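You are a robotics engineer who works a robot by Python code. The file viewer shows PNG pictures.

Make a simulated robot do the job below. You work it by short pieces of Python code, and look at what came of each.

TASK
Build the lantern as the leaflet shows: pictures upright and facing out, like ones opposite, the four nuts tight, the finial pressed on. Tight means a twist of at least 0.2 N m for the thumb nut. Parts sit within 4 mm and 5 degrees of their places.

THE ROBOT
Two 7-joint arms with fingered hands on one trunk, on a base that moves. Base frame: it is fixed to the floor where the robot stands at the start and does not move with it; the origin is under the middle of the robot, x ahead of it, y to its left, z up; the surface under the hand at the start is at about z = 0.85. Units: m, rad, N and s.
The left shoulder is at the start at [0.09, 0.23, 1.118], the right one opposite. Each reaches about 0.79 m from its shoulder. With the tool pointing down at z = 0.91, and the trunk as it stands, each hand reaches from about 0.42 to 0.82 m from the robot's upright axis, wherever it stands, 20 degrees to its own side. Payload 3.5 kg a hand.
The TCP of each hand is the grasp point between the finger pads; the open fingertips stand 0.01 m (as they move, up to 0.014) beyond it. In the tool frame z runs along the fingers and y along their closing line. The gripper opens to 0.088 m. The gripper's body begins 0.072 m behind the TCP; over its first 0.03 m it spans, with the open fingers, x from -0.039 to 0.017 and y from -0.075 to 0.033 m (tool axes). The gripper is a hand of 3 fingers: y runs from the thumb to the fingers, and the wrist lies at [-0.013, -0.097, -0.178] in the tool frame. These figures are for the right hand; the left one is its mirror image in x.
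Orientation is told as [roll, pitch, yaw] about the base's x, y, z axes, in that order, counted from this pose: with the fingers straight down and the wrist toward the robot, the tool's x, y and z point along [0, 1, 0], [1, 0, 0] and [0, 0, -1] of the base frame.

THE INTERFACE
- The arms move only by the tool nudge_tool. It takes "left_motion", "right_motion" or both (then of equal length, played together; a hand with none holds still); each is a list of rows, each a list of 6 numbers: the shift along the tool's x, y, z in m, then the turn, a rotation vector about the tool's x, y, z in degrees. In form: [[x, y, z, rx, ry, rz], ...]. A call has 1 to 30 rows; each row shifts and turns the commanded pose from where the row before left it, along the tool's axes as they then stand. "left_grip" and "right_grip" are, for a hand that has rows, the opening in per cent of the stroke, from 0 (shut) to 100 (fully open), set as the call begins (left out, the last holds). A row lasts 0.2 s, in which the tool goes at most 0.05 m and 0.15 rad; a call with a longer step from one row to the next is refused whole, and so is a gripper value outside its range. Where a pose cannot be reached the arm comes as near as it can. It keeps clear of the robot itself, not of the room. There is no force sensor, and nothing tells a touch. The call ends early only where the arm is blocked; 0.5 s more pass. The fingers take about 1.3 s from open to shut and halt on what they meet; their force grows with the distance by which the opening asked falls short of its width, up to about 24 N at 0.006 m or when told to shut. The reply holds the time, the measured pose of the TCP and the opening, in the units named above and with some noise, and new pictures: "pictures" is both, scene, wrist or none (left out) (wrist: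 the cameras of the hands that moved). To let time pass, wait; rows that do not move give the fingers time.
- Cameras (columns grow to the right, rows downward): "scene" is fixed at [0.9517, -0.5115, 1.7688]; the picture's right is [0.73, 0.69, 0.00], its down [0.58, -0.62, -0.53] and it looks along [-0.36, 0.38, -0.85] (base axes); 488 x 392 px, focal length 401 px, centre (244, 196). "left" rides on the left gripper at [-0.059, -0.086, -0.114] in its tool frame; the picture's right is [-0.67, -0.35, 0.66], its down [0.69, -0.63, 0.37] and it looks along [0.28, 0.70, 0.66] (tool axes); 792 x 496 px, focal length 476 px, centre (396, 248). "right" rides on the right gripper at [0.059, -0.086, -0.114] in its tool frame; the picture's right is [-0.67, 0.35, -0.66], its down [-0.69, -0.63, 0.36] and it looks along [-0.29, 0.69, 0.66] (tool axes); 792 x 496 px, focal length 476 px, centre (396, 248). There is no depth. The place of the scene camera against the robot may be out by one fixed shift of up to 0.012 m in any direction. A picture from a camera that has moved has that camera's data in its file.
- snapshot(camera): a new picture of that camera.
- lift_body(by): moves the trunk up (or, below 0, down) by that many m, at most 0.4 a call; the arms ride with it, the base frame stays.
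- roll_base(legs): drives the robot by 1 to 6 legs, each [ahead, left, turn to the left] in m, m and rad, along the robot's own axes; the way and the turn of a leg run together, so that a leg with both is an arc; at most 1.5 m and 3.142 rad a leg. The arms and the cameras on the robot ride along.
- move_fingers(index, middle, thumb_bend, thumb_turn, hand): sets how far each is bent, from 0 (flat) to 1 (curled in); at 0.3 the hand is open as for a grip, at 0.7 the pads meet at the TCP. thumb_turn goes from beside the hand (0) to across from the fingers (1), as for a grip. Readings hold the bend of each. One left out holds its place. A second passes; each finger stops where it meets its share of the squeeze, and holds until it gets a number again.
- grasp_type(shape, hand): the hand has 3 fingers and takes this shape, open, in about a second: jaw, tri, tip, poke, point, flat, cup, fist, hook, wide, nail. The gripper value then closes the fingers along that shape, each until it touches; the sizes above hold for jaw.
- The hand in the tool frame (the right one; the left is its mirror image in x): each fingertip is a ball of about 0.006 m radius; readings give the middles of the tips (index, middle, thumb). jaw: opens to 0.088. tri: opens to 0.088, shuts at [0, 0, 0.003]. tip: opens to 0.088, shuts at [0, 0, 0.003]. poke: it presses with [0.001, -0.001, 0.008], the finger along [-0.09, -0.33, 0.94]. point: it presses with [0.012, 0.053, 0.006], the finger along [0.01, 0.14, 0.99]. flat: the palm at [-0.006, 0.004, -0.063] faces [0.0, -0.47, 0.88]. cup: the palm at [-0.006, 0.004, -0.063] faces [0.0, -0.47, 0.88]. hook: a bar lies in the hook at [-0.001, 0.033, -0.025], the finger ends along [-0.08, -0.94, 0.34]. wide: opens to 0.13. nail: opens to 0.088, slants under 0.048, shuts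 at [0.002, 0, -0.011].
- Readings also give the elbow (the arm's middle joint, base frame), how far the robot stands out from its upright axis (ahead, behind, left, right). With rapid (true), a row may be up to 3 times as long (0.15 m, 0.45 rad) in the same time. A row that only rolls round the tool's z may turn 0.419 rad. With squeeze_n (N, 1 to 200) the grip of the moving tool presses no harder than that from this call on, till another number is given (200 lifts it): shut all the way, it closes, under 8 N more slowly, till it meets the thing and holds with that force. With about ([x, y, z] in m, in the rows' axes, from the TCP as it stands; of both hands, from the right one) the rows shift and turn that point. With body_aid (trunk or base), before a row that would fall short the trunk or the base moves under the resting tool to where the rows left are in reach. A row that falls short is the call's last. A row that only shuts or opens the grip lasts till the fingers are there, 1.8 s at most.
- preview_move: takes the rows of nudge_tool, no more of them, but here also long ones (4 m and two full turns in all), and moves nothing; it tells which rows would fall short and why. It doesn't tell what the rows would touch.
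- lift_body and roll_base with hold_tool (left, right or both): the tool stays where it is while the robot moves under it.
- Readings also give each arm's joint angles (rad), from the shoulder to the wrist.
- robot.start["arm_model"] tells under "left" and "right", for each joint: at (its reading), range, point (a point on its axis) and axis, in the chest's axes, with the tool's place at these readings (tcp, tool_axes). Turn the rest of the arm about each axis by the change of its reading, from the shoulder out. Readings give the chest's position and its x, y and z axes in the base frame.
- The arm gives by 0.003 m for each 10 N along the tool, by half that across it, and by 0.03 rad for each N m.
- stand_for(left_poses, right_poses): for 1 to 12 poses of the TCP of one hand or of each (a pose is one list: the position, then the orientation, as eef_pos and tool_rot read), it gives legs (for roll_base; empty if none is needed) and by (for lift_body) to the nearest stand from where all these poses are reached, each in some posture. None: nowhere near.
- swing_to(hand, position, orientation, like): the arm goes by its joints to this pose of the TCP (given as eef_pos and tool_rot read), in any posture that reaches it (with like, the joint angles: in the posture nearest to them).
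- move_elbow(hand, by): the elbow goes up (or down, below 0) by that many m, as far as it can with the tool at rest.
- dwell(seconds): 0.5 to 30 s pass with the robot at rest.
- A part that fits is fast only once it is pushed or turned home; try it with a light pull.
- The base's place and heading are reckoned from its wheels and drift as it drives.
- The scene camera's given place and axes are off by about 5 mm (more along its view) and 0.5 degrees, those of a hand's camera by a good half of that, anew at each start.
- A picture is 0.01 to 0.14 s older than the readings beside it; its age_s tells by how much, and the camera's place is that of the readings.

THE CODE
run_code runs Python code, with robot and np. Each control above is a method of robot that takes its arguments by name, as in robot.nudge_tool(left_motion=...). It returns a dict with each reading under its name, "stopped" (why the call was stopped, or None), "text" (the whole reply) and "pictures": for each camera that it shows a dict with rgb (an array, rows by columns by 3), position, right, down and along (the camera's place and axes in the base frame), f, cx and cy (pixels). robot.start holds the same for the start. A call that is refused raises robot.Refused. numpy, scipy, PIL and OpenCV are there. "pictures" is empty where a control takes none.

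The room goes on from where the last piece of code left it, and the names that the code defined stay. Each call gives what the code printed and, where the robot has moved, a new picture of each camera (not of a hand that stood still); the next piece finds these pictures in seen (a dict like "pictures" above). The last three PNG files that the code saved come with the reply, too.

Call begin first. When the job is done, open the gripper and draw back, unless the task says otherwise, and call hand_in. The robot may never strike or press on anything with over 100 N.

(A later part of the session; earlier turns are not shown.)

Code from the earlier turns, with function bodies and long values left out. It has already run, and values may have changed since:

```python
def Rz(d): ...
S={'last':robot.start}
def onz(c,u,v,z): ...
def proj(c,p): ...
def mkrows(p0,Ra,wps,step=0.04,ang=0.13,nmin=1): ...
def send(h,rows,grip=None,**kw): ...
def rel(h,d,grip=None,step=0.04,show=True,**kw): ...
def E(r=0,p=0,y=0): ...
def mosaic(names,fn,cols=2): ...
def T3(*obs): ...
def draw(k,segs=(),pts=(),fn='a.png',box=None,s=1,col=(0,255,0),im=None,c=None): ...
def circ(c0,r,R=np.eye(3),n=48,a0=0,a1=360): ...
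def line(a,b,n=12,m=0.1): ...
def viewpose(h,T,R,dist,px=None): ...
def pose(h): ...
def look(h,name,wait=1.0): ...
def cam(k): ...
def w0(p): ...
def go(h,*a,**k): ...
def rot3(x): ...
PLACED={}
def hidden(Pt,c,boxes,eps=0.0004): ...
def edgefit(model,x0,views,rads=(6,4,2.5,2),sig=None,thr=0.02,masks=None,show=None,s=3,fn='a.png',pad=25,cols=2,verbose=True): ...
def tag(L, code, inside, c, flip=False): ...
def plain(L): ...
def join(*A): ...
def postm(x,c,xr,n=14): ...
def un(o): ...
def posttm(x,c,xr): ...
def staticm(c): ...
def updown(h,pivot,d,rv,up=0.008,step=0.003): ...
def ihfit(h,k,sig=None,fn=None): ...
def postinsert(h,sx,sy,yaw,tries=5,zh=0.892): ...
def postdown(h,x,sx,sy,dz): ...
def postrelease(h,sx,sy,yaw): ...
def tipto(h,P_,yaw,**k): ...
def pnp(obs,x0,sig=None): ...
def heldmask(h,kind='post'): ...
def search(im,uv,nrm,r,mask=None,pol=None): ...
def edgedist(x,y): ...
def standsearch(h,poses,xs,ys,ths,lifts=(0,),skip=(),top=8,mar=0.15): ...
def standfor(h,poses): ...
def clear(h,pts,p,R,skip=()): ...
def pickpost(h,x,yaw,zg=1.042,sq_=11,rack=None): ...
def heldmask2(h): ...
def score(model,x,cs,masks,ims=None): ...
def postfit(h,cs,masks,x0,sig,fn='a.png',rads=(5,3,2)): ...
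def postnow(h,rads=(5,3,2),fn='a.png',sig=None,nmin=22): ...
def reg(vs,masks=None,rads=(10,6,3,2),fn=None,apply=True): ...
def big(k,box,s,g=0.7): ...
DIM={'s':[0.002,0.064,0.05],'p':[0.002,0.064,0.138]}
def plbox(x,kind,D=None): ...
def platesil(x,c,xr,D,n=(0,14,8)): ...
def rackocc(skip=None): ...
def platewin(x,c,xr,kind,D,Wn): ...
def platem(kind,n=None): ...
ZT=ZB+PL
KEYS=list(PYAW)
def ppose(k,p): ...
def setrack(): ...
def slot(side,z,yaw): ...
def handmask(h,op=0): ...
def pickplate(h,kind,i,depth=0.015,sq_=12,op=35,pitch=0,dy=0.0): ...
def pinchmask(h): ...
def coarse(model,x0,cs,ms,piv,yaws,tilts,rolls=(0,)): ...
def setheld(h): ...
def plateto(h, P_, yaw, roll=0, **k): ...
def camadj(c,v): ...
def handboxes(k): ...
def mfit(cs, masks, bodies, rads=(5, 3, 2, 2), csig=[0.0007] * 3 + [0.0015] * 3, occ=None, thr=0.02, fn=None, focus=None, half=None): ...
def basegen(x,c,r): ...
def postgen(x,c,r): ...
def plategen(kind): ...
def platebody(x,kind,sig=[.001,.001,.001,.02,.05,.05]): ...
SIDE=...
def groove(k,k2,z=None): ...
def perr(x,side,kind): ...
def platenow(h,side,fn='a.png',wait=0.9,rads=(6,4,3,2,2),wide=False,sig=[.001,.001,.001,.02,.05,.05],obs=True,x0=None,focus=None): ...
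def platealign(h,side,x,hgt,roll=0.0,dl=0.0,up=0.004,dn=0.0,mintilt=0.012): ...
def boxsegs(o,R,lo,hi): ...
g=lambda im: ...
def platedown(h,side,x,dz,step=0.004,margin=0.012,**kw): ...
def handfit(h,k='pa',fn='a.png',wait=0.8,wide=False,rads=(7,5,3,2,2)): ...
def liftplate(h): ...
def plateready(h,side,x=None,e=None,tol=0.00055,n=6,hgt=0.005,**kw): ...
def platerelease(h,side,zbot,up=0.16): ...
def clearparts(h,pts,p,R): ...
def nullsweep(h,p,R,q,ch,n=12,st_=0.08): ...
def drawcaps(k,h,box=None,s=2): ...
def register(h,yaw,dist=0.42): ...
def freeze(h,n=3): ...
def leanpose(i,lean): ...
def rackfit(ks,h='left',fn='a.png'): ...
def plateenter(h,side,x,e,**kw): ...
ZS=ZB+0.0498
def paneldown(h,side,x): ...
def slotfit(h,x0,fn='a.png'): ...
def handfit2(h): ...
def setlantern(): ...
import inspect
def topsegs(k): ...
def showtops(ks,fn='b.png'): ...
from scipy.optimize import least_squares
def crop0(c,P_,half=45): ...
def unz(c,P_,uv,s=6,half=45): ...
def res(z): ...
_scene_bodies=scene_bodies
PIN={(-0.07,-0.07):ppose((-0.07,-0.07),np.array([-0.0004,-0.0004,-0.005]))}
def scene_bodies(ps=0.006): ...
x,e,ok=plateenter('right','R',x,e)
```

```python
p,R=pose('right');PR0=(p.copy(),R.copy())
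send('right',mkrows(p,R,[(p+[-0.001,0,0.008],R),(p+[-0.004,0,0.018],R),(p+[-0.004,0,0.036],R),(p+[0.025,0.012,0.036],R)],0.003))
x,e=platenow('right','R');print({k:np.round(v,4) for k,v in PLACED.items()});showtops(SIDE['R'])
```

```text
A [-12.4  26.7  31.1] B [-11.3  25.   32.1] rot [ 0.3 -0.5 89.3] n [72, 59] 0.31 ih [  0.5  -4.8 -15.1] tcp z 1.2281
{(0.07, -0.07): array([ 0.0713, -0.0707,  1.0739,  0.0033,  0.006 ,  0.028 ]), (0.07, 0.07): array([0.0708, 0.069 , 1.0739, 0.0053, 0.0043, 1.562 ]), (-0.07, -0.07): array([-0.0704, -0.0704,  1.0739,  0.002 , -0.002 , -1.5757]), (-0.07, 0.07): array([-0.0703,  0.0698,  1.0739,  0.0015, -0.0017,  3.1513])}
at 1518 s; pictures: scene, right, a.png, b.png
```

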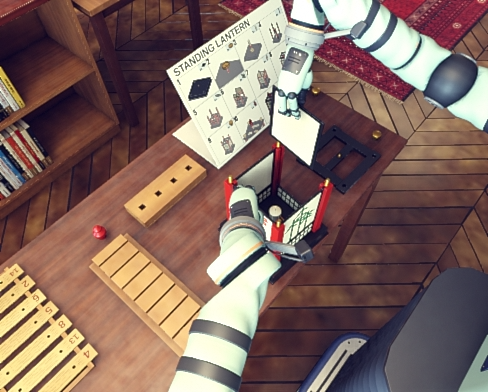

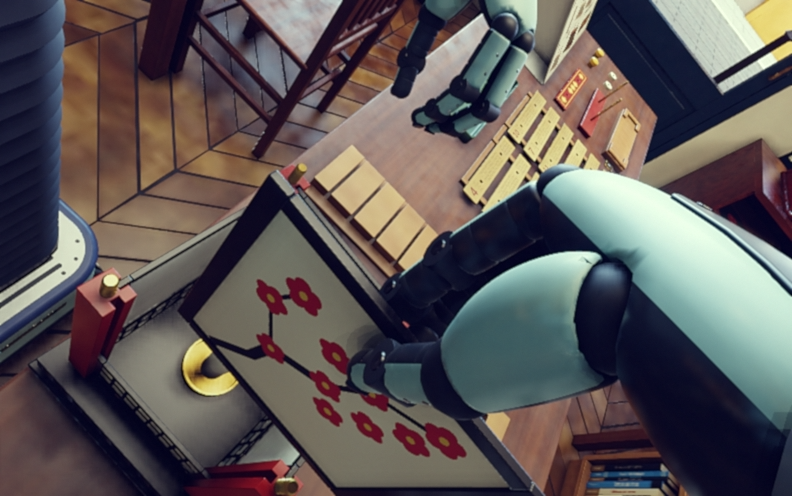

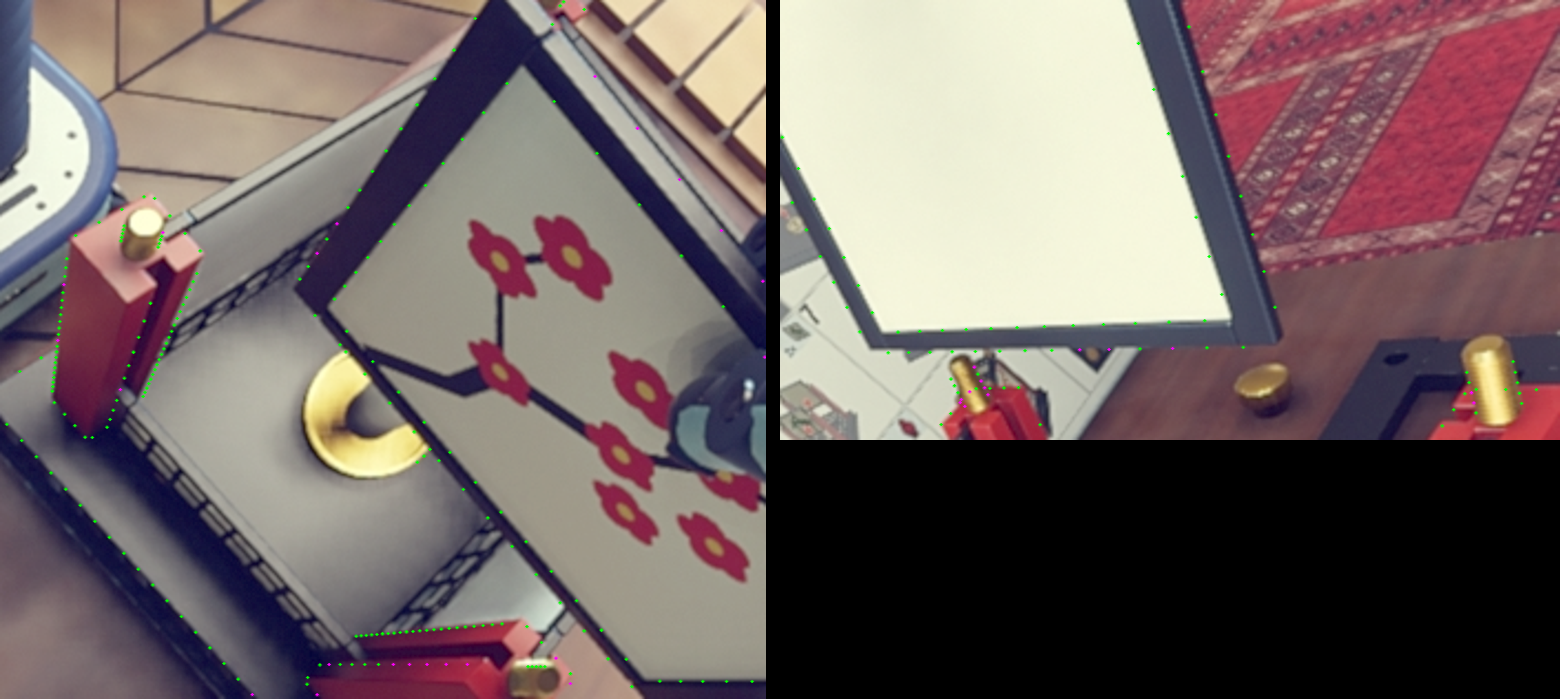

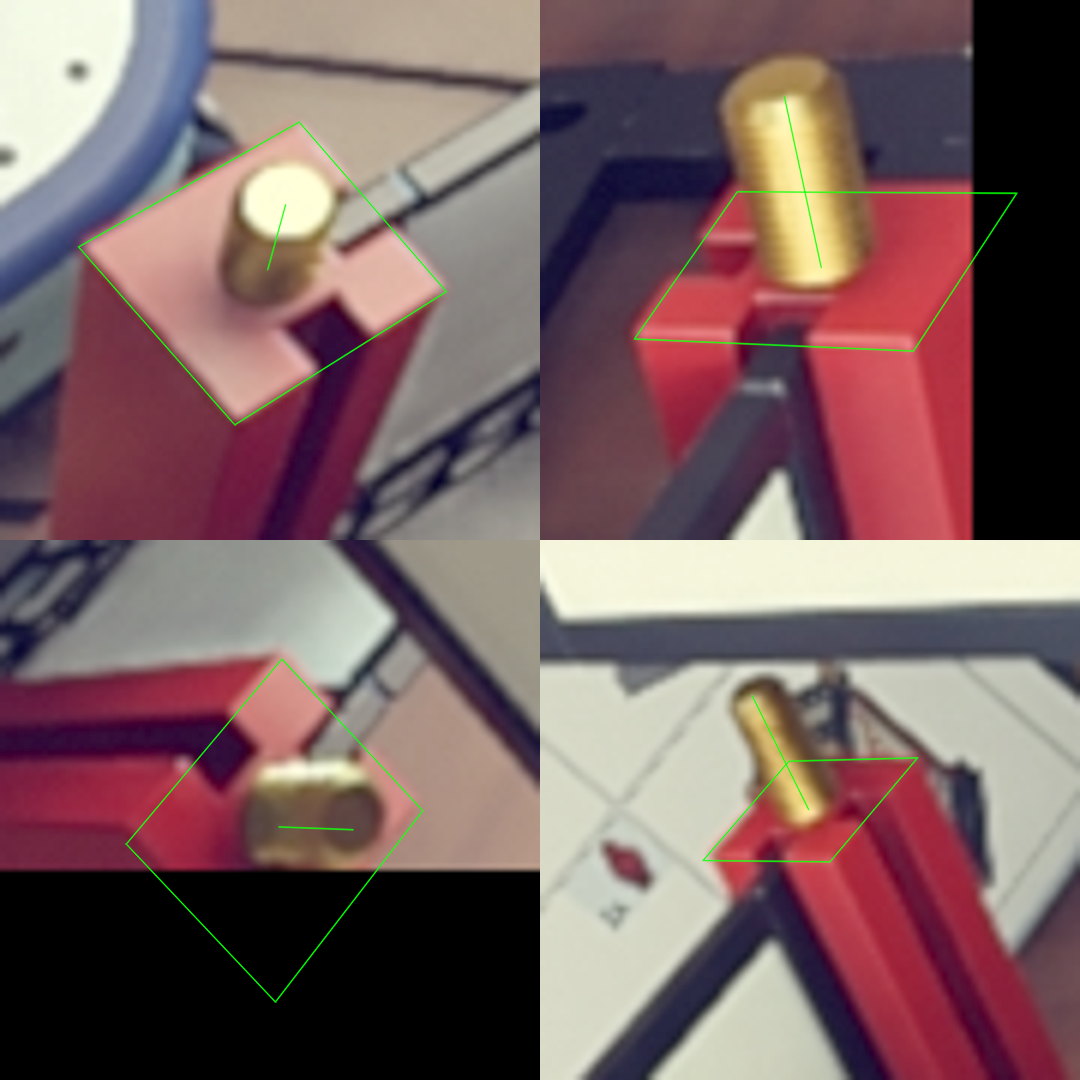

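```python
k=(0.07,-0.07);cs=S['cs'];P0=np.r_[k,ZT]
obs=[(0,(-1,1),(280,115)),(1,(1,1),(172,318)),(1,(-1,1),(298,321)),(1,(-1,-1),(372,222))]
def res(z):
    R=Rz(z[3]);o=[]
    for j,(a,b),uv in obs: o+=list(proj(cs[j],z[:3]+R@[a*0.0097,b*0.0097,0])-unz(cs[j],P0,uv))
    o+=list(proj(cs[0],z[:3]+[0,0,0.0182])-unz(cs[0],P0,(348,272)));o+=list(proj(cs[1],z[:3]+[0,0,0.0182])-unz(cs[1],P0,(218,150)))
    o+=list(proj(cs[0],z[:3]+R@[-0.0097,0,0])-unz(cs[0],P0,(206,196)))
    return o
r=least_squares(res,[0.07,-0.07,ZT,0],x_scale=[.001,.001,.001,1]);print(r.x,np.round(r.fun,1))
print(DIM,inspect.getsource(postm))
# groove lips of the near post in the right camera
P1=np.r_[-0.07,-0.07,ZT]
for uv in [(316,372),(371,337),(284,328),(338,294),(237,421),(440,292)]: print(onz(cs[0],*unz(cs[0],P1,uv),ZT).round(4))
for uv in [(180,222),(231,168),(218,250),(254,205)]: print(onz(cs[0],*unz(cs[0],P0,uv),ZT).round(4))
```

```text
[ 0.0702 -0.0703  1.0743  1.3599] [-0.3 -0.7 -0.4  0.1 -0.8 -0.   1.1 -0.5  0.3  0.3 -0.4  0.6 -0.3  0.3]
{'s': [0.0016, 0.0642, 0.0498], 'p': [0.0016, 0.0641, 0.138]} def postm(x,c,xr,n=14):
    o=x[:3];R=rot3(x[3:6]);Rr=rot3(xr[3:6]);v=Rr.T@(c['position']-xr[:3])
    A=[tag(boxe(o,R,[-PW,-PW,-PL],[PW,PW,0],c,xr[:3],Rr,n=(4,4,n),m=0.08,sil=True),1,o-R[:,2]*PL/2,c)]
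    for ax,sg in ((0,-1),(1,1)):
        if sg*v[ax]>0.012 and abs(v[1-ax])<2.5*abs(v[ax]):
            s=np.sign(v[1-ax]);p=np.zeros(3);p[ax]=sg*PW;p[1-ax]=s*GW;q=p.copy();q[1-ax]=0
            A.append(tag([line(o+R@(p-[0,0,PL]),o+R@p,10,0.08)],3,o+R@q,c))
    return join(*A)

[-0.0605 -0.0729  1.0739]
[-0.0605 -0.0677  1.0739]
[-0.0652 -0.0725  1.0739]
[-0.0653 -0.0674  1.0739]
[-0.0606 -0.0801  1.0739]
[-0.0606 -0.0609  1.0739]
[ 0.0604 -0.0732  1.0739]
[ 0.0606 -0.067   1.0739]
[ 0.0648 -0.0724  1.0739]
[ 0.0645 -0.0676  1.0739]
at 1518 s; pictures: none, as the robot has not moved
```

```python
PIN[(0.07,-0.07)]=ppose((0.07,-0.07),np.array([0.0002,-0.0002,0.02]))
x,e=platenow('right','R',fn=None)
platealign('right','R',x,0.023);x,e=platenow('right','R',fn=None)
x,e,ok=plateready('right','R',x,e,tol=0.0004,hgt=0.004);print(ok);showtops(SIDE['R']);print(S['cacc'].round(4))
```

```text
A [-12.5  26.5  30.9] B [-10.8  25.8  32. ] rot [ 0.2 -0.5 89.3] n [72, 58] 0.3 ih [  0.5  -4.8 -15.2] tcp z 1.2281
  A [ 0.2  0.4 22.4] B [-0.3 -0.2 22.8] rot [ 0.  -0.2 90.2] n [74, 54] 0.24 ih [  0.5  -4.7 -15.1] tcp z 1.2201
  A [-1.  -0.9  5.3] B [-1.4 -1.6  4.8] rot [ 0.4  0.2 90.2] n [74, 56] 0.26 ih [  0.5  -4.7 -15. ] tcp z 1.2028
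  A [0.6 0.7 3.7] B [1.3 0.  3.8] rot [ 0.  -0.1 89.7] n [73, 56] 0.27 ih [  0.6  -4.7 -15. ] tcp z 1.2015
  A [0.1 0.6 4.3] B [-0.3 -0.1  4.3] rot [ 0.   0.  90.2] n [74, 56] 0.28 ih [  0.6  -4.7 -15.1] tcp z 1.2012
True
[-0.0009  0.0007 -0.0006  0.0017  0.0005  0.0023 -0.0001 -0.0002 -0.0011 -0.002   0.0012 -0.0014]
at 1530 s; pictures: scene, right, a.png, b.png
```

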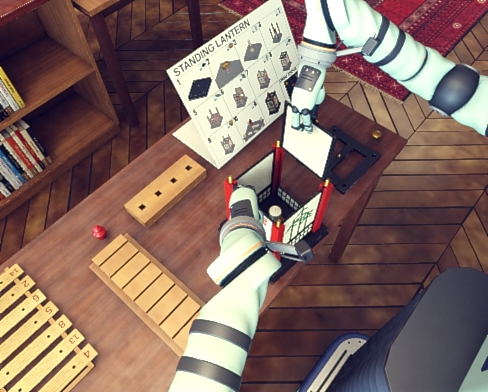

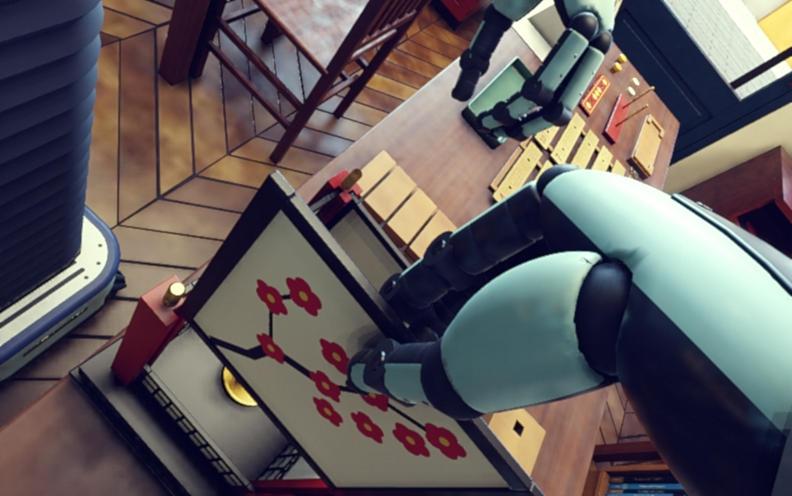

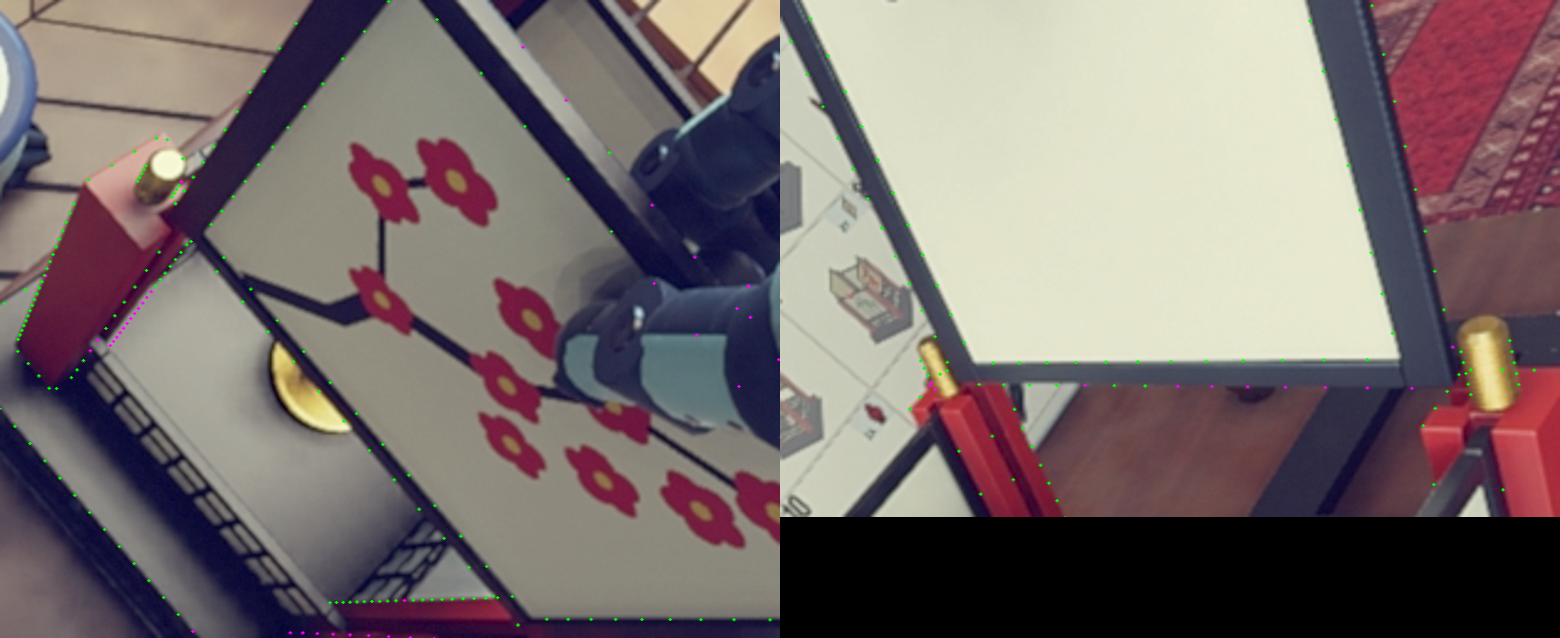

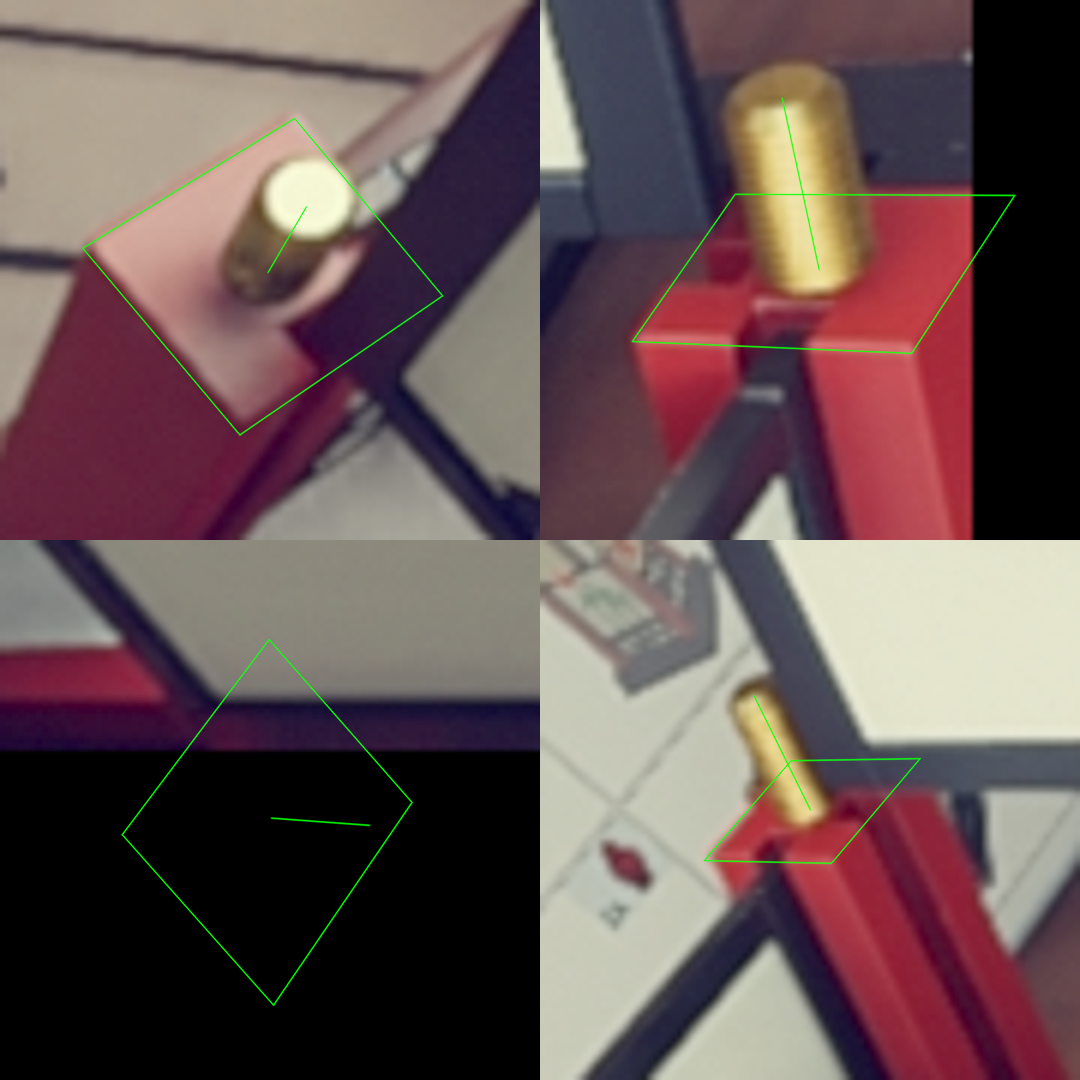

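```python
rel('right',[-0.0002,0,-0.0025],step=0.001);x,e=platenow('right','R',fn=None)
rel('right',[-0.5*(e['A'][1]+e['B'][1])*0.6,0.5*(e['A'][0]+e['B'][0])*0.6,-0.0035],step=0.001);x,e=platenow('right','R');showtops(SIDE['R'])
```

```text
right t 1530.3 p [-0.0002 -0.0667  1.199 ] rpy [  6.6   5.9 103.7] w 0.0013 q [ 1.22  0.52 -0.43  1.27  2.45 -2.4   0.16] stop None
   moved mm [ 1.3  1.8 -2.7]
  A [0.1 0.6 1.7] B [-0.4 -0.   1.6] rot [-0.   0.  90.2] n [74, 56] 0.25 ih [  0.5  -4.7 -15.1] tcp z 1.1992
right t 1532.3 p [-0.0019 -0.0678  1.1949] rpy [  6.6   5.9 103.7] w 0.0013 q [ 1.21  0.52 -0.43  1.28  2.44 -2.4   0.16] stop None
   moved mm [-1.6 -1.1 -4.2]
  A [ 0.3 -0.3 -1.8] B [-0.1 -0.9 -2.2] rot [ 0.2  0.2 90.3] n [74, 64] 0.27 ih [  0.5  -4.8 -15.1] tcp z 1.1952
at 1533 s; pictures: scene, right, a.png, b.png
```

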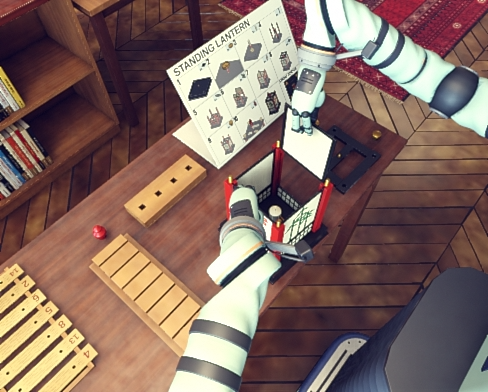

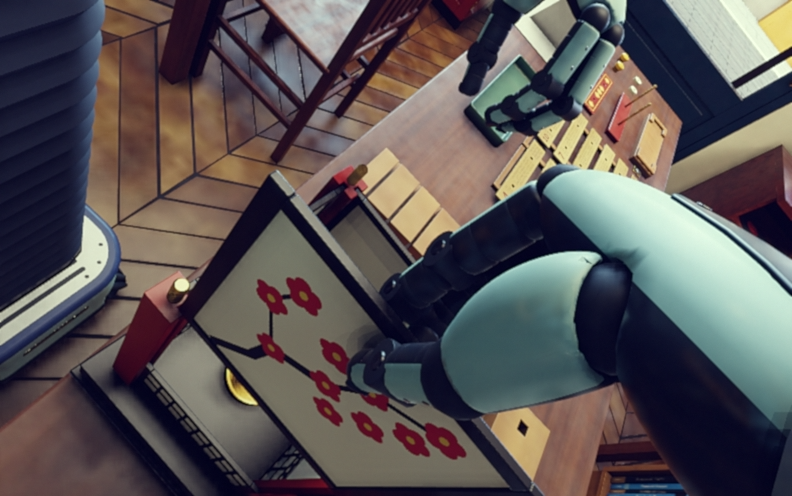

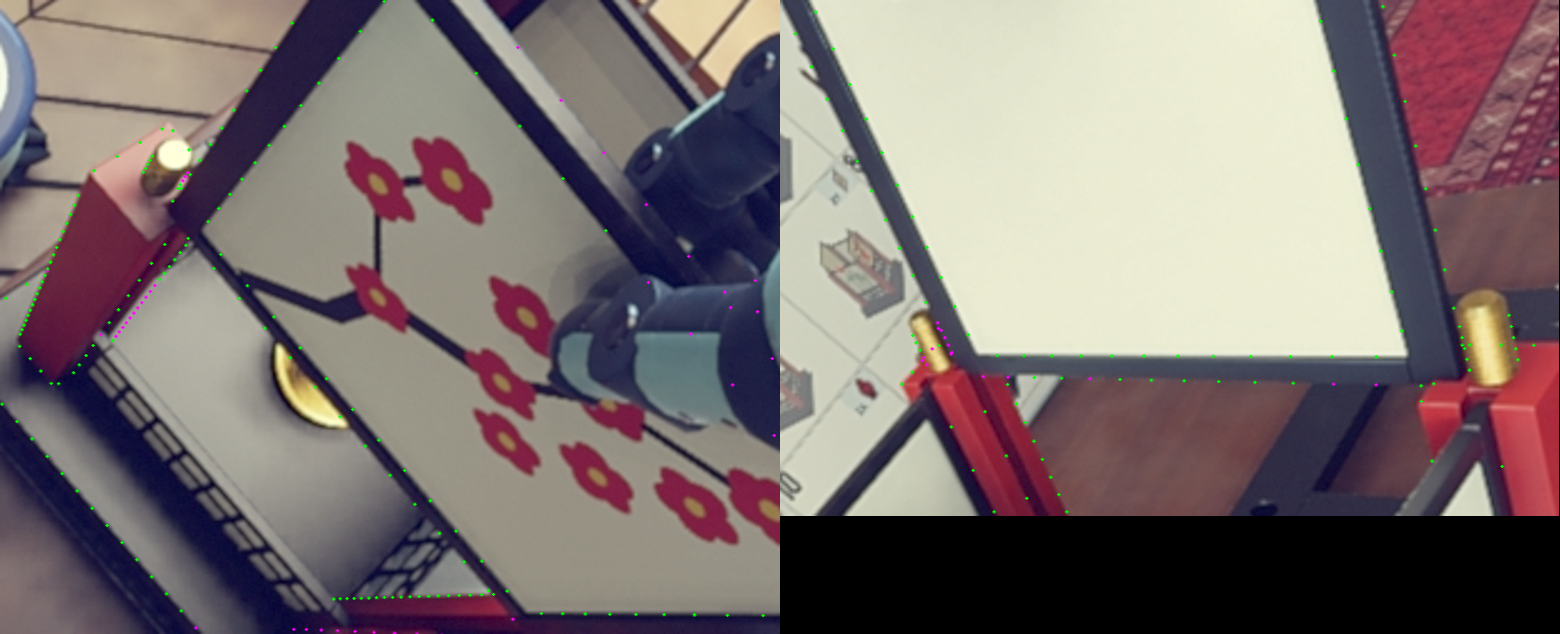

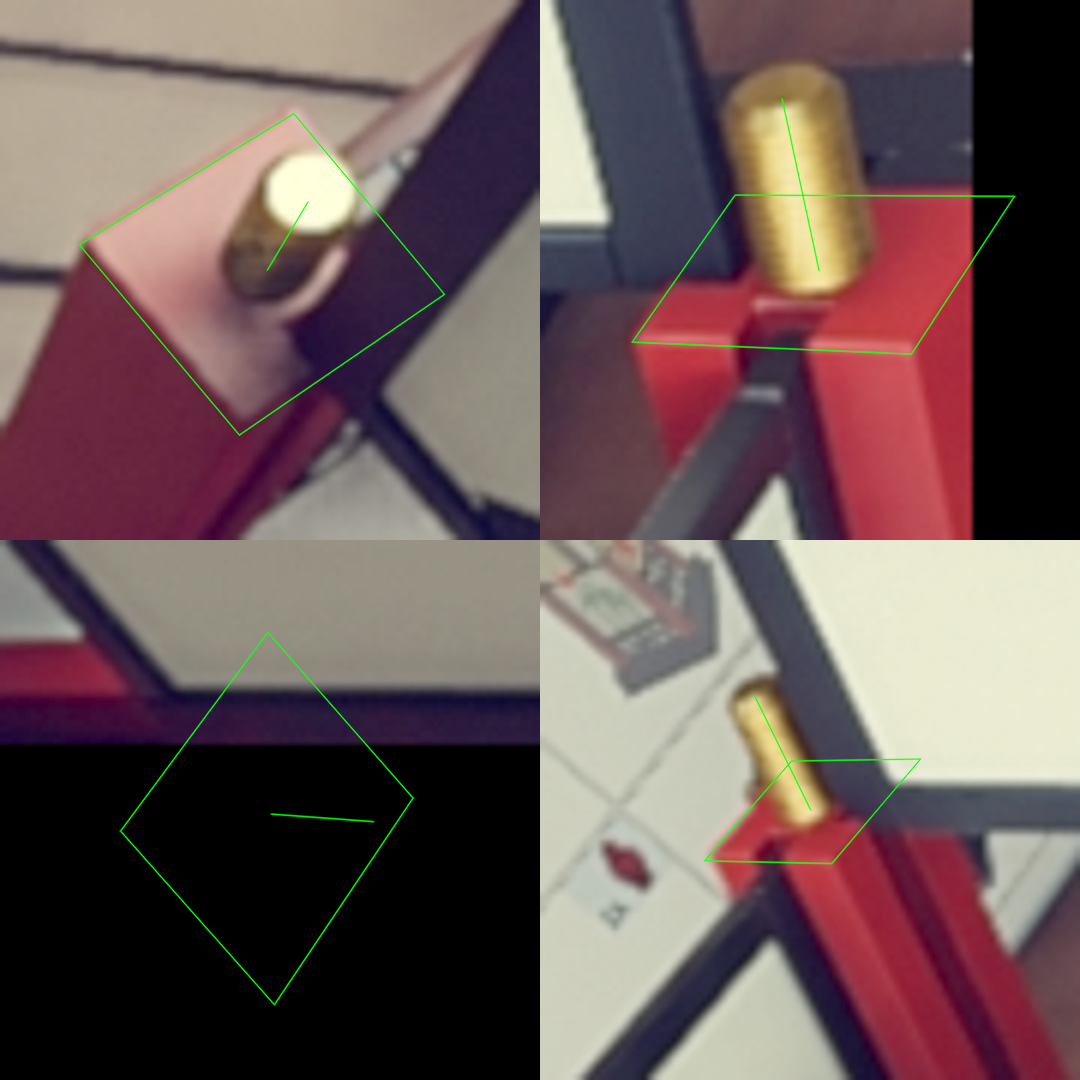

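```python
rel('right',[0.0004,0,-0.006],step=0.0015);x,e=platenow('right','R',fn=None)
assert max(e['A'][2],e['B'][2])<-0.005
x,e=paneldown('right','R',x)
```

```text
right t 1534.4 p [-0.0016 -0.0677  1.1892] rpy [  6.6   6.  103.7] w 0.0013 q [ 1.19  0.52 -0.43  1.28  2.42 -2.39  0.14] stop None
   moved mm [ 0.2  0.  -5.8]
  A [ 0.3 -0.4 -8.5] B [-0.3 -1.  -8.6] rot [ 0.2  0.  90.3] n [75, 63] 0.25 ih [  0.5  -4.8 -15.1] tcp z 1.189
  A [ -0.3   0.4 -33.3] B [ -0.9  -0.2 -33.3] rot [-0.1  0.  90.3] n [67, 67] 0.29 ih [  0.5  -4.7 -15. ] tcp z 1.164
   clear (0.13, 'palm', 'lantern') slip mm [-0.   0.1  0.1] top [ 0.     -0.0696  1.1786]
  A [ -0.1   0.6 -77.5] B [ -0.6  -0.  -77.6] rot [-0.1  0.1 90.3] n [65, 51] 0.26 ih [  0.5  -4.6 -15. ] tcp z 1.1201
   clear (0.089, 'palm', 'lantern') slip mm [0. 0. 0.] top [ 0.0002 -0.0699  1.1343]
  A [   0.1    0.3 -122.7] B [  -0.4   -0.3 -122.7] rot [-0.2  0.  90.2] n [59, 33] 0.18 ih [  0.5  -4.5 -14.9] tcp z 1.0747
   clear (0.052, 'palm', 'lantern') slip mm [0.  0.1 0.1] top [-0.0001 -0.0702  1.0892]
  A [   0.     0.8 -138.9] B [  -0.5    0.2 -138.9] rot [-0.3  0.  90.3] n [47, 27] 0.17 ih [  0.5  -4.6 -15.3] tcp z 1.0581
   clear (0.038, 'palm', 'lantern') slip mm [ 0.  -0.1 -0.4] top [ 0.0004 -0.0701  1.073 ]
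gap mm 0.28991596950245224
at 1548 s; pictures: scene, right, a.png
```

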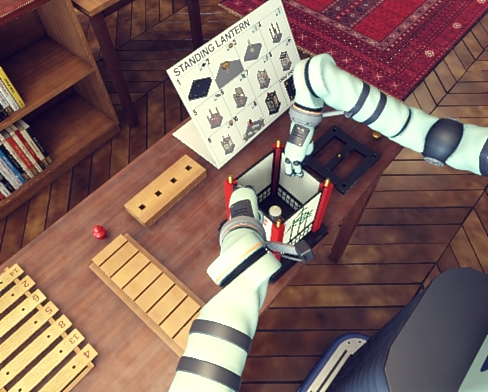

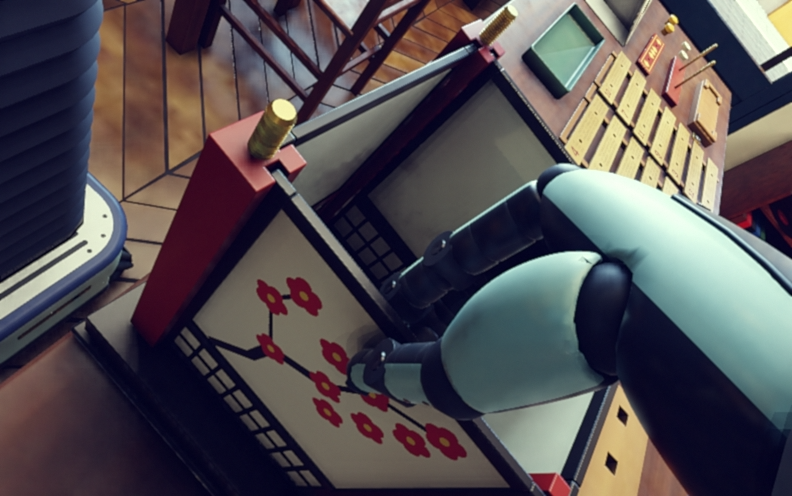

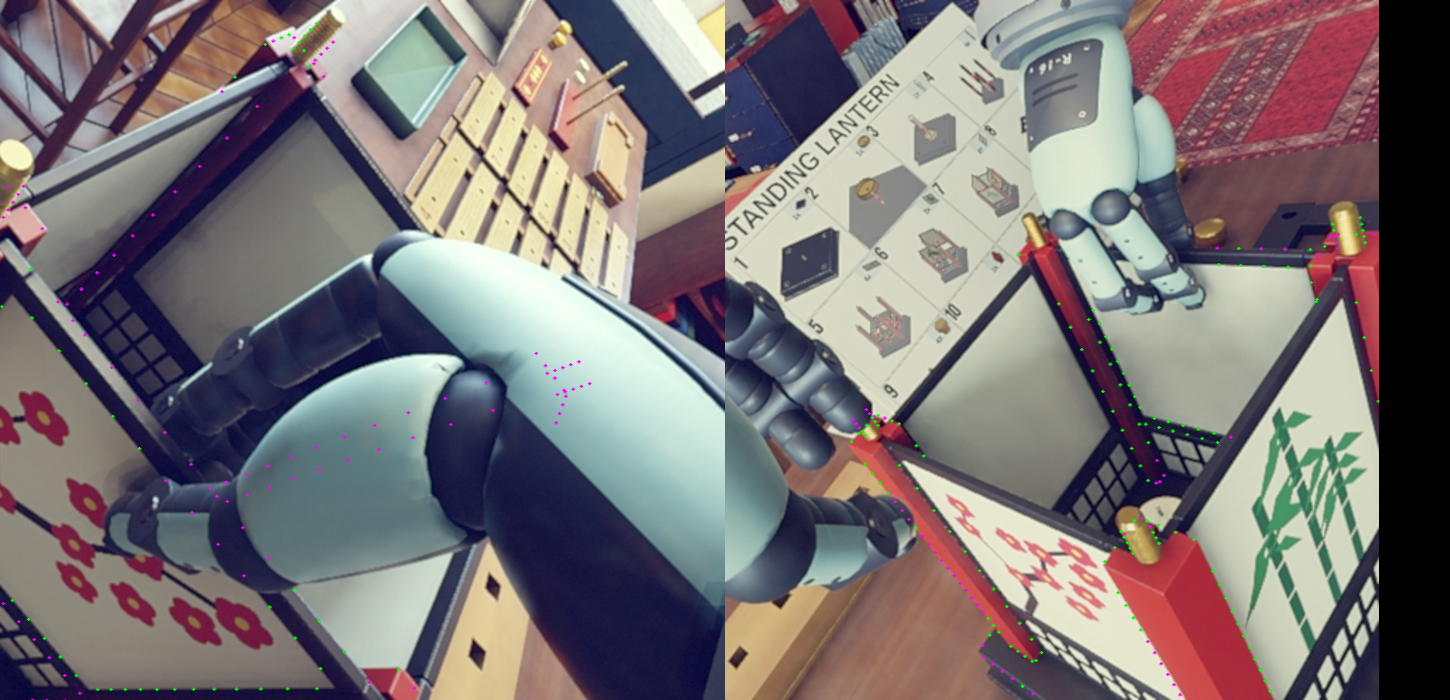

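```python
platerelease('right','R',ZS,0.09);setlantern();PIN={}
look('right','t1');look('left','t2',0)
out=[]
for k in KEYS:
  for nm in ('t1','t2'):
    c=cam(nm);u,v=proj(c,np.r_[k,ZT]);im=draw(None,fn=None,box=[u-45,v-45,u+45,v+45],s=4,c=c);out.append((255*(im/255.)**0.7).astype(np.uint8))
mosaic(out,'b.png',4)
```

```text
right t 1549.8 p [-0.0014 -0.0679  1.0582] rpy [  6.6   5.9 103.7] w 0.0185 q [ 0.93  0.35 -0.31  1.27  2.05 -2.32 -0.11] stop None
right t 1552.5 p [-0.0004 -0.0683  1.1782] rpy [  6.6   6.  103.7] w 0.0182 q [ 1.17  0.49 -0.39  1.29  2.4  -2.42  0.15] stop None
   moved mm [-1.  -0.7 92.3]
at 1553 s; pictures: scene, right, b.png
```

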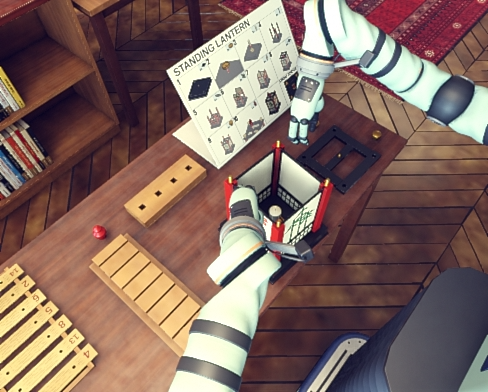

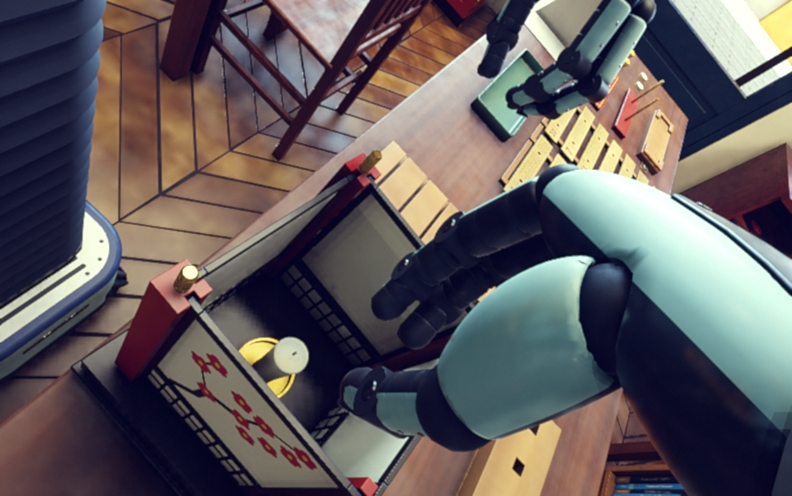

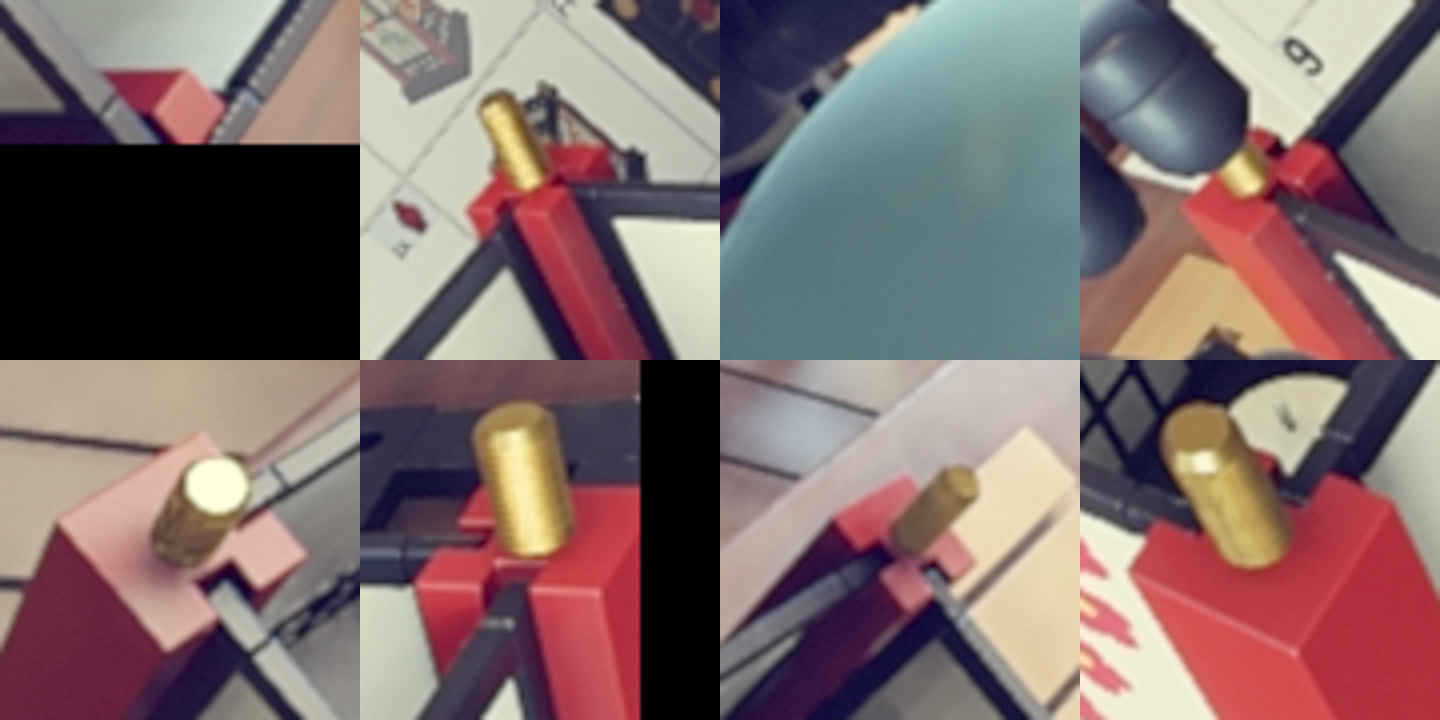

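```python
p,R=pose('left');go('left',[-0.09,0.2,1.2],E(0,0,-20),show=False)
T=[0.04,-0.31,0.86]
R=E(0,0,60);p=viewpose('right',T,R,0.36,(200,170));print(p)
go('right',[p[0],p[1],1.15],R,show=False);go('right',p,R);look('right','f1')
R=E(0,0,-20);p=viewpose('right',T,R,0.36,(200,170));print(p)
go('right',p,R);look('right','f2')
mosaic([big('f1',[0,0,450,400],1.7),big('f2',[0,0,450,400],1.7)],'a.png',2)
```

```text
[ 0.0555 -0.4687  1.0323]
right t 1560.6 p [ 0.0563 -0.4675  1.0357] rpy [ 0.2 -0.2 60. ] w 0.0182 q [ 0.69  0.83  0.3   0.85  1.8  -2.07 -0.61] stop None
   err mm [0.8 1.2 3.4] deg [ 0.2  0.1 -0. ] clear (0.235, 'palm', 'table')
[-0.1136 -0.3528  1.0323]
right t 1565.7 p [-0.1157 -0.3527  1.0324] rpy [ -0.1  -0.2 -19.6] w 0.0182 q [-0.02  0.5   0.22  2.39  1.07 -2.25  1.35] stop None
   err mm [-2.   0.2  0.1] deg [-0.1 -0.2  0.4] clear (0.125, 'upper', 'table')
at 1567 s; pictures: scene, right, left, a.png
```

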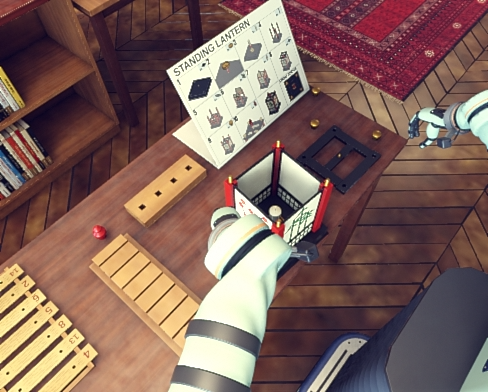

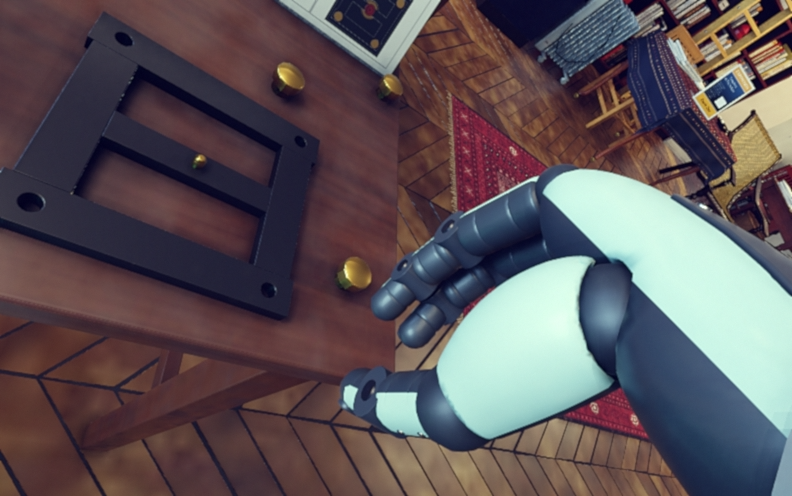

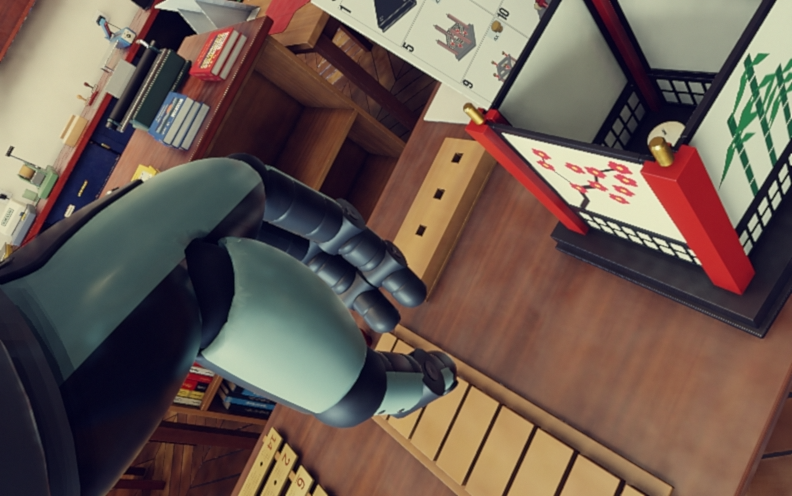

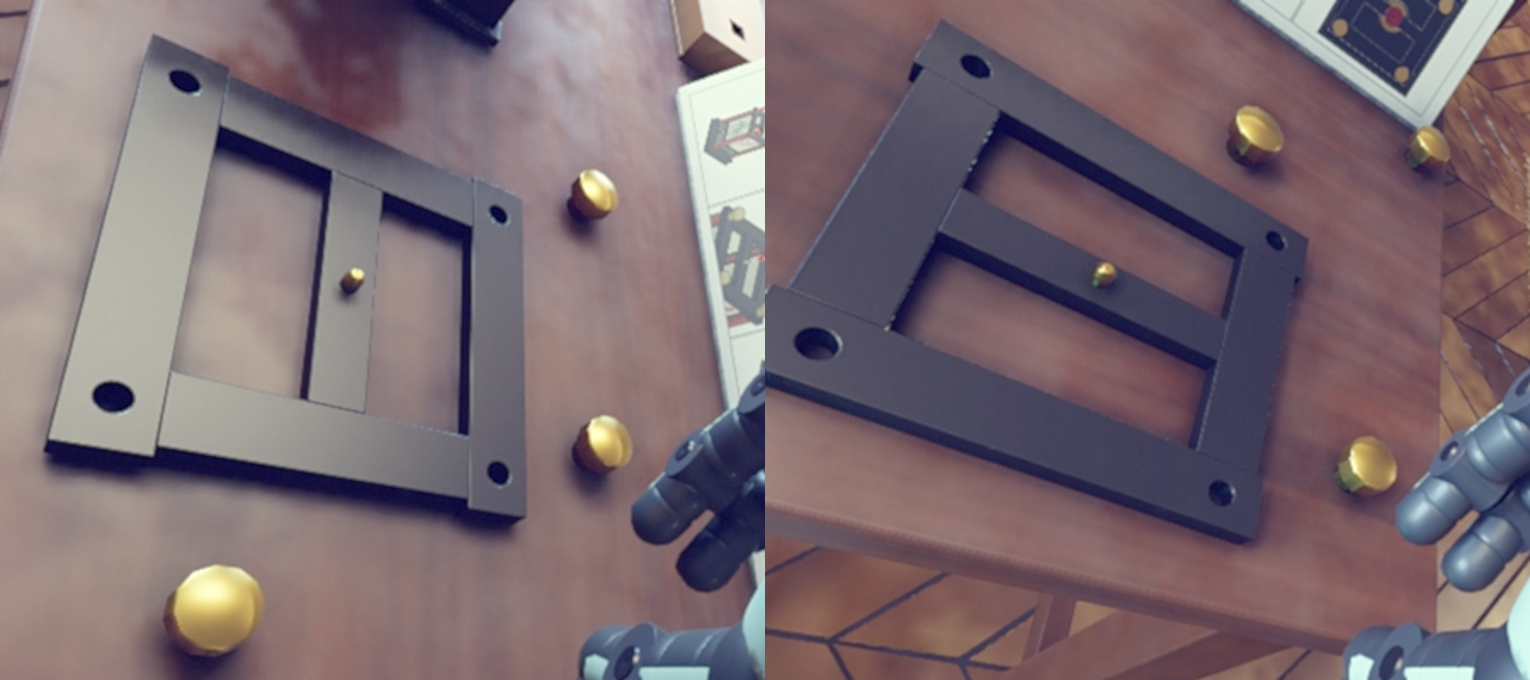

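```python
def m1(u,v): return ('f1',(u+.5)/1.7-.5,(v+.5)/1.7-.5)
def m2(u,v): return ('f2',(u-765+.5)/1.7-.5,(v+.5)/1.7-.5)
Hs=[T3(m1(184,81),m2(818,343)),T3(m1(499,214),m2(976,66)),T3(m1(498,473),m2(1276,240)),T3(m1(113,397),m2(1222,493))]
print([np.linalg.norm(Hs[i]-Hs[(i+1)%4]) for i in range(4)],np.mean(Hs,0))
print('pin');T3(m1(356,275),m2(1106,270))
print('nuts');T3(m1(607,442),m2(1258,130));T3(m1(217,606),m2(1368,462))
print([w0([a,b,0.867]).round(4) for a,b in [(0.541,0.072),(0.541,0.238),(0.456,0.352),(0.702,0.331)]])
z=np.mean(Hs,0)[2];C=np.mean(Hs,0);u=(Hs[1]+Hs[2]-Hs[0]-Hs[3]);yaw=np.degrees(np.arctan2(u[1],u[0]));print(yaw)
for nm,uv in dict(c1=(153,35),c1b=(229,68),s1=(226,78),i1=(221,124),cb1=(331,170),cb2=(382,193),i2=(471,226),s2=(474,184),c2b=(474,177),c2=(520,197),c3=(525,505),c3b=(469,497),i3=(470,436),cb3=(365,412),cb4=(309,400),i4=(171,371),s4=(158,446),c4b=(156,455),c4=(49,443)).items():
    k,u_,v_=m1(*uv);print(nm,((Rz(-yaw)@(onz(cam(k),u_,v_,z)-C))*1000).round(1))
```

```text
[-0.0329 -0.2376  0.8624] [[0.8, -0.1], [0.0, 0.9]]
[ 0.1067 -0.2287  0.8626] [[0.7, -0.3], [-0.1, 1.0]]
[ 0.1149 -0.3685  0.8633] [[1.1, -0.4], [-0.1, 1.0]]
[-0.0241 -0.3776  0.863 ] [[0.6, -0.1], [0.0, 0.4]]
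[np.float64(0.13989669347325132), np.float64(0.14010406309358675), np.float64(0.13933477894490143), np.float64(0.1402035351658761)] [ 0.0412 -0.3031  0.8628]
pin
[ 0.0412 -0.3028  0.8708] [[0.6, -0.2], [-0.0, 0.7]]
nuts
[ 0.1689 -0.3406  0.8692] [[1.3, -0.6], [-0.2, 1.3]]
[ 0.0179 -0.4403  0.8685] [[1.7, -0.6], [0.1, 1.0]]
[array([ 0.1583, -0.1841,  0.867 ]), array([ 0.1717, -0.3495,  0.867 ]), array([ 0.2657, -0.4563,  0.867 ]), array([ 0.0188, -0.4553,  0.867 ])]
3.695163344891914
c1 [-83.2  85.5   0. ]
c1b [-56.1  85.9   0. ]
s1 [-56.4  80.    0. ]
i1 [-55.1  55.6   0. ]
cb1 [-12.1  54.7   0. ]
cb2 [10.5 53.3  0. ]
i2 [54.2 54.8  0. ]
s2 [55.4 81.3  0. ]
c2b [55.4 85.8  0. ]
c2 [81.7 86.   0. ]
c3 [ 81.9 -82.7   0. ]
c3b [ 55.4 -83.4   0. ]
i3 [ 55.4 -55.9   0. ]
cb3 [ 10.4 -55.7   0. ]
cb4 [-10.8 -55.9   0. ]
i4 [-55.9 -56.5   0. ]
s4 [-55.5 -84.2   0. ]
c4b [-55.6 -87.4   0. ]
c4 [-83.2 -89.1   0. ]
at 1567 s; pictures: none, as the robot has not moved
```

```python
FD=np.array([0.0825,0.086,0.0825,0.0555,0.011,0.0055,0.012,0.07])
def fboxes(x,D=None):
    a,b,b2,i,cw,hr,th,hp=FD if D is None else D;o=x[:3];R=rot3(x[3:6])
    return [(o,R,lo,hi) for lo,hi in [([i,-b,-th],[a,b,0]),([-a,-b,-th],[-i,b,0]),([-i,i,-th],[i,b2,0]),([-i,-b2,-th],[i,-i,0]),([-cw,-i,-th],[cw,i,0])]]
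def fedges(D):
    a,b,b2,i,cw,hr,th,hp=D;Eg=[]   # (p,q,outward normal,n)
    for s in (-1,1):
        Eg+=[((s*a,-b),(s*a,b),(s,0),16),((-i,s*b2),(i,s*b2),(0,s),10),((s*i,-i),(s*i,i),(-s,0),10),((s*cw,-i),(s*cw,i),(s,0),10)]
        for t in (-1,1): Eg+=[((t*i,s*b),(t*a,s*b),(0,s),3),((t*cw,s*i),(t*i,s*i),(0,-s),5)]
    return Eg
def framem(x,c,xr,D=None,Dr=None,bottom=True,holes=True):
    D=FD if D is None else D;Dr=D if Dr is None else Dr;o=x[:3];R=rot3(x[3:6]);Rr=rot3(xr[3:6]);v=Rr.T@(c['position']-xr[:3]);A=[];th=D[6];Bx=fboxes(xr,Dr)
    def add(p,q,n,pr,qr,inside=None):
        Pt,Tn=line(o+R@p,o+R@q,n,0.12);Pr,_=line(xr[:3]+Rr@pr,xr[:3]+Rr@qr,n,0.12);k=~hidden(Pr,c,Bx)
        if k.any(): A.append(plain([(Pt[k],Tn[k])]) if inside is None else tag([(Pt[k],Tn[k])],3,lambda P_:P_+R@inside,c))
    for (p,q,nr,n),(pr,qr,_,_) in zip(fedges(D),fedges(Dr)):
        face=(v[:2]-np.array(pr))@np.array(nr)>0
        add(np.r_[p,0],np.r_[q,0],n,np.r_[pr,0],np.r_[qr,0])
        if face and bottom: add(np.r_[p,-th],np.r_[q,-th],n,np.r_[pr,-Dr[6]],np.r_[qr,-Dr[6]],np.array([0,0,0.005]))
    if holes:
        for sx in (-1,1):
            for sy in (-1,1): A.append(plain([circ(o+R@[sx*D[7],sy*D[7],0],D[5],R,14)]))
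    return join(*A)
x0=np.r_[0.0412,-0.3031,0.8628,0,0,np.radians(3.7),FD]
xf=edgefit(lambda x,c,xr:framem(x[:6],c,xr[:6],x[6:],xr[6:],bottom=False),x0,['f1','f2'],rads=(4,3,2,2),sig=[.002]*3+[.01,.01,.03]+[.002]*6+[1e-5,.001],masks=[handmask('right')]*2,s=2.2)
```

```text
fit [ 0.0411 -0.3031  0.8622 -0.0014 -0.0018  0.0629  0.0834  0.0878  0.0836  0.0556  0.0113  0.0051  0.012   0.0699] sd [0.06 0.04 0.09 1.11 1.1  0.54 0.07 0.11 0.08 0.06 0.09 0.05 0.01 0.05] n [169, 170] med res 0.36
at 1567 s; pictures: a.png
```

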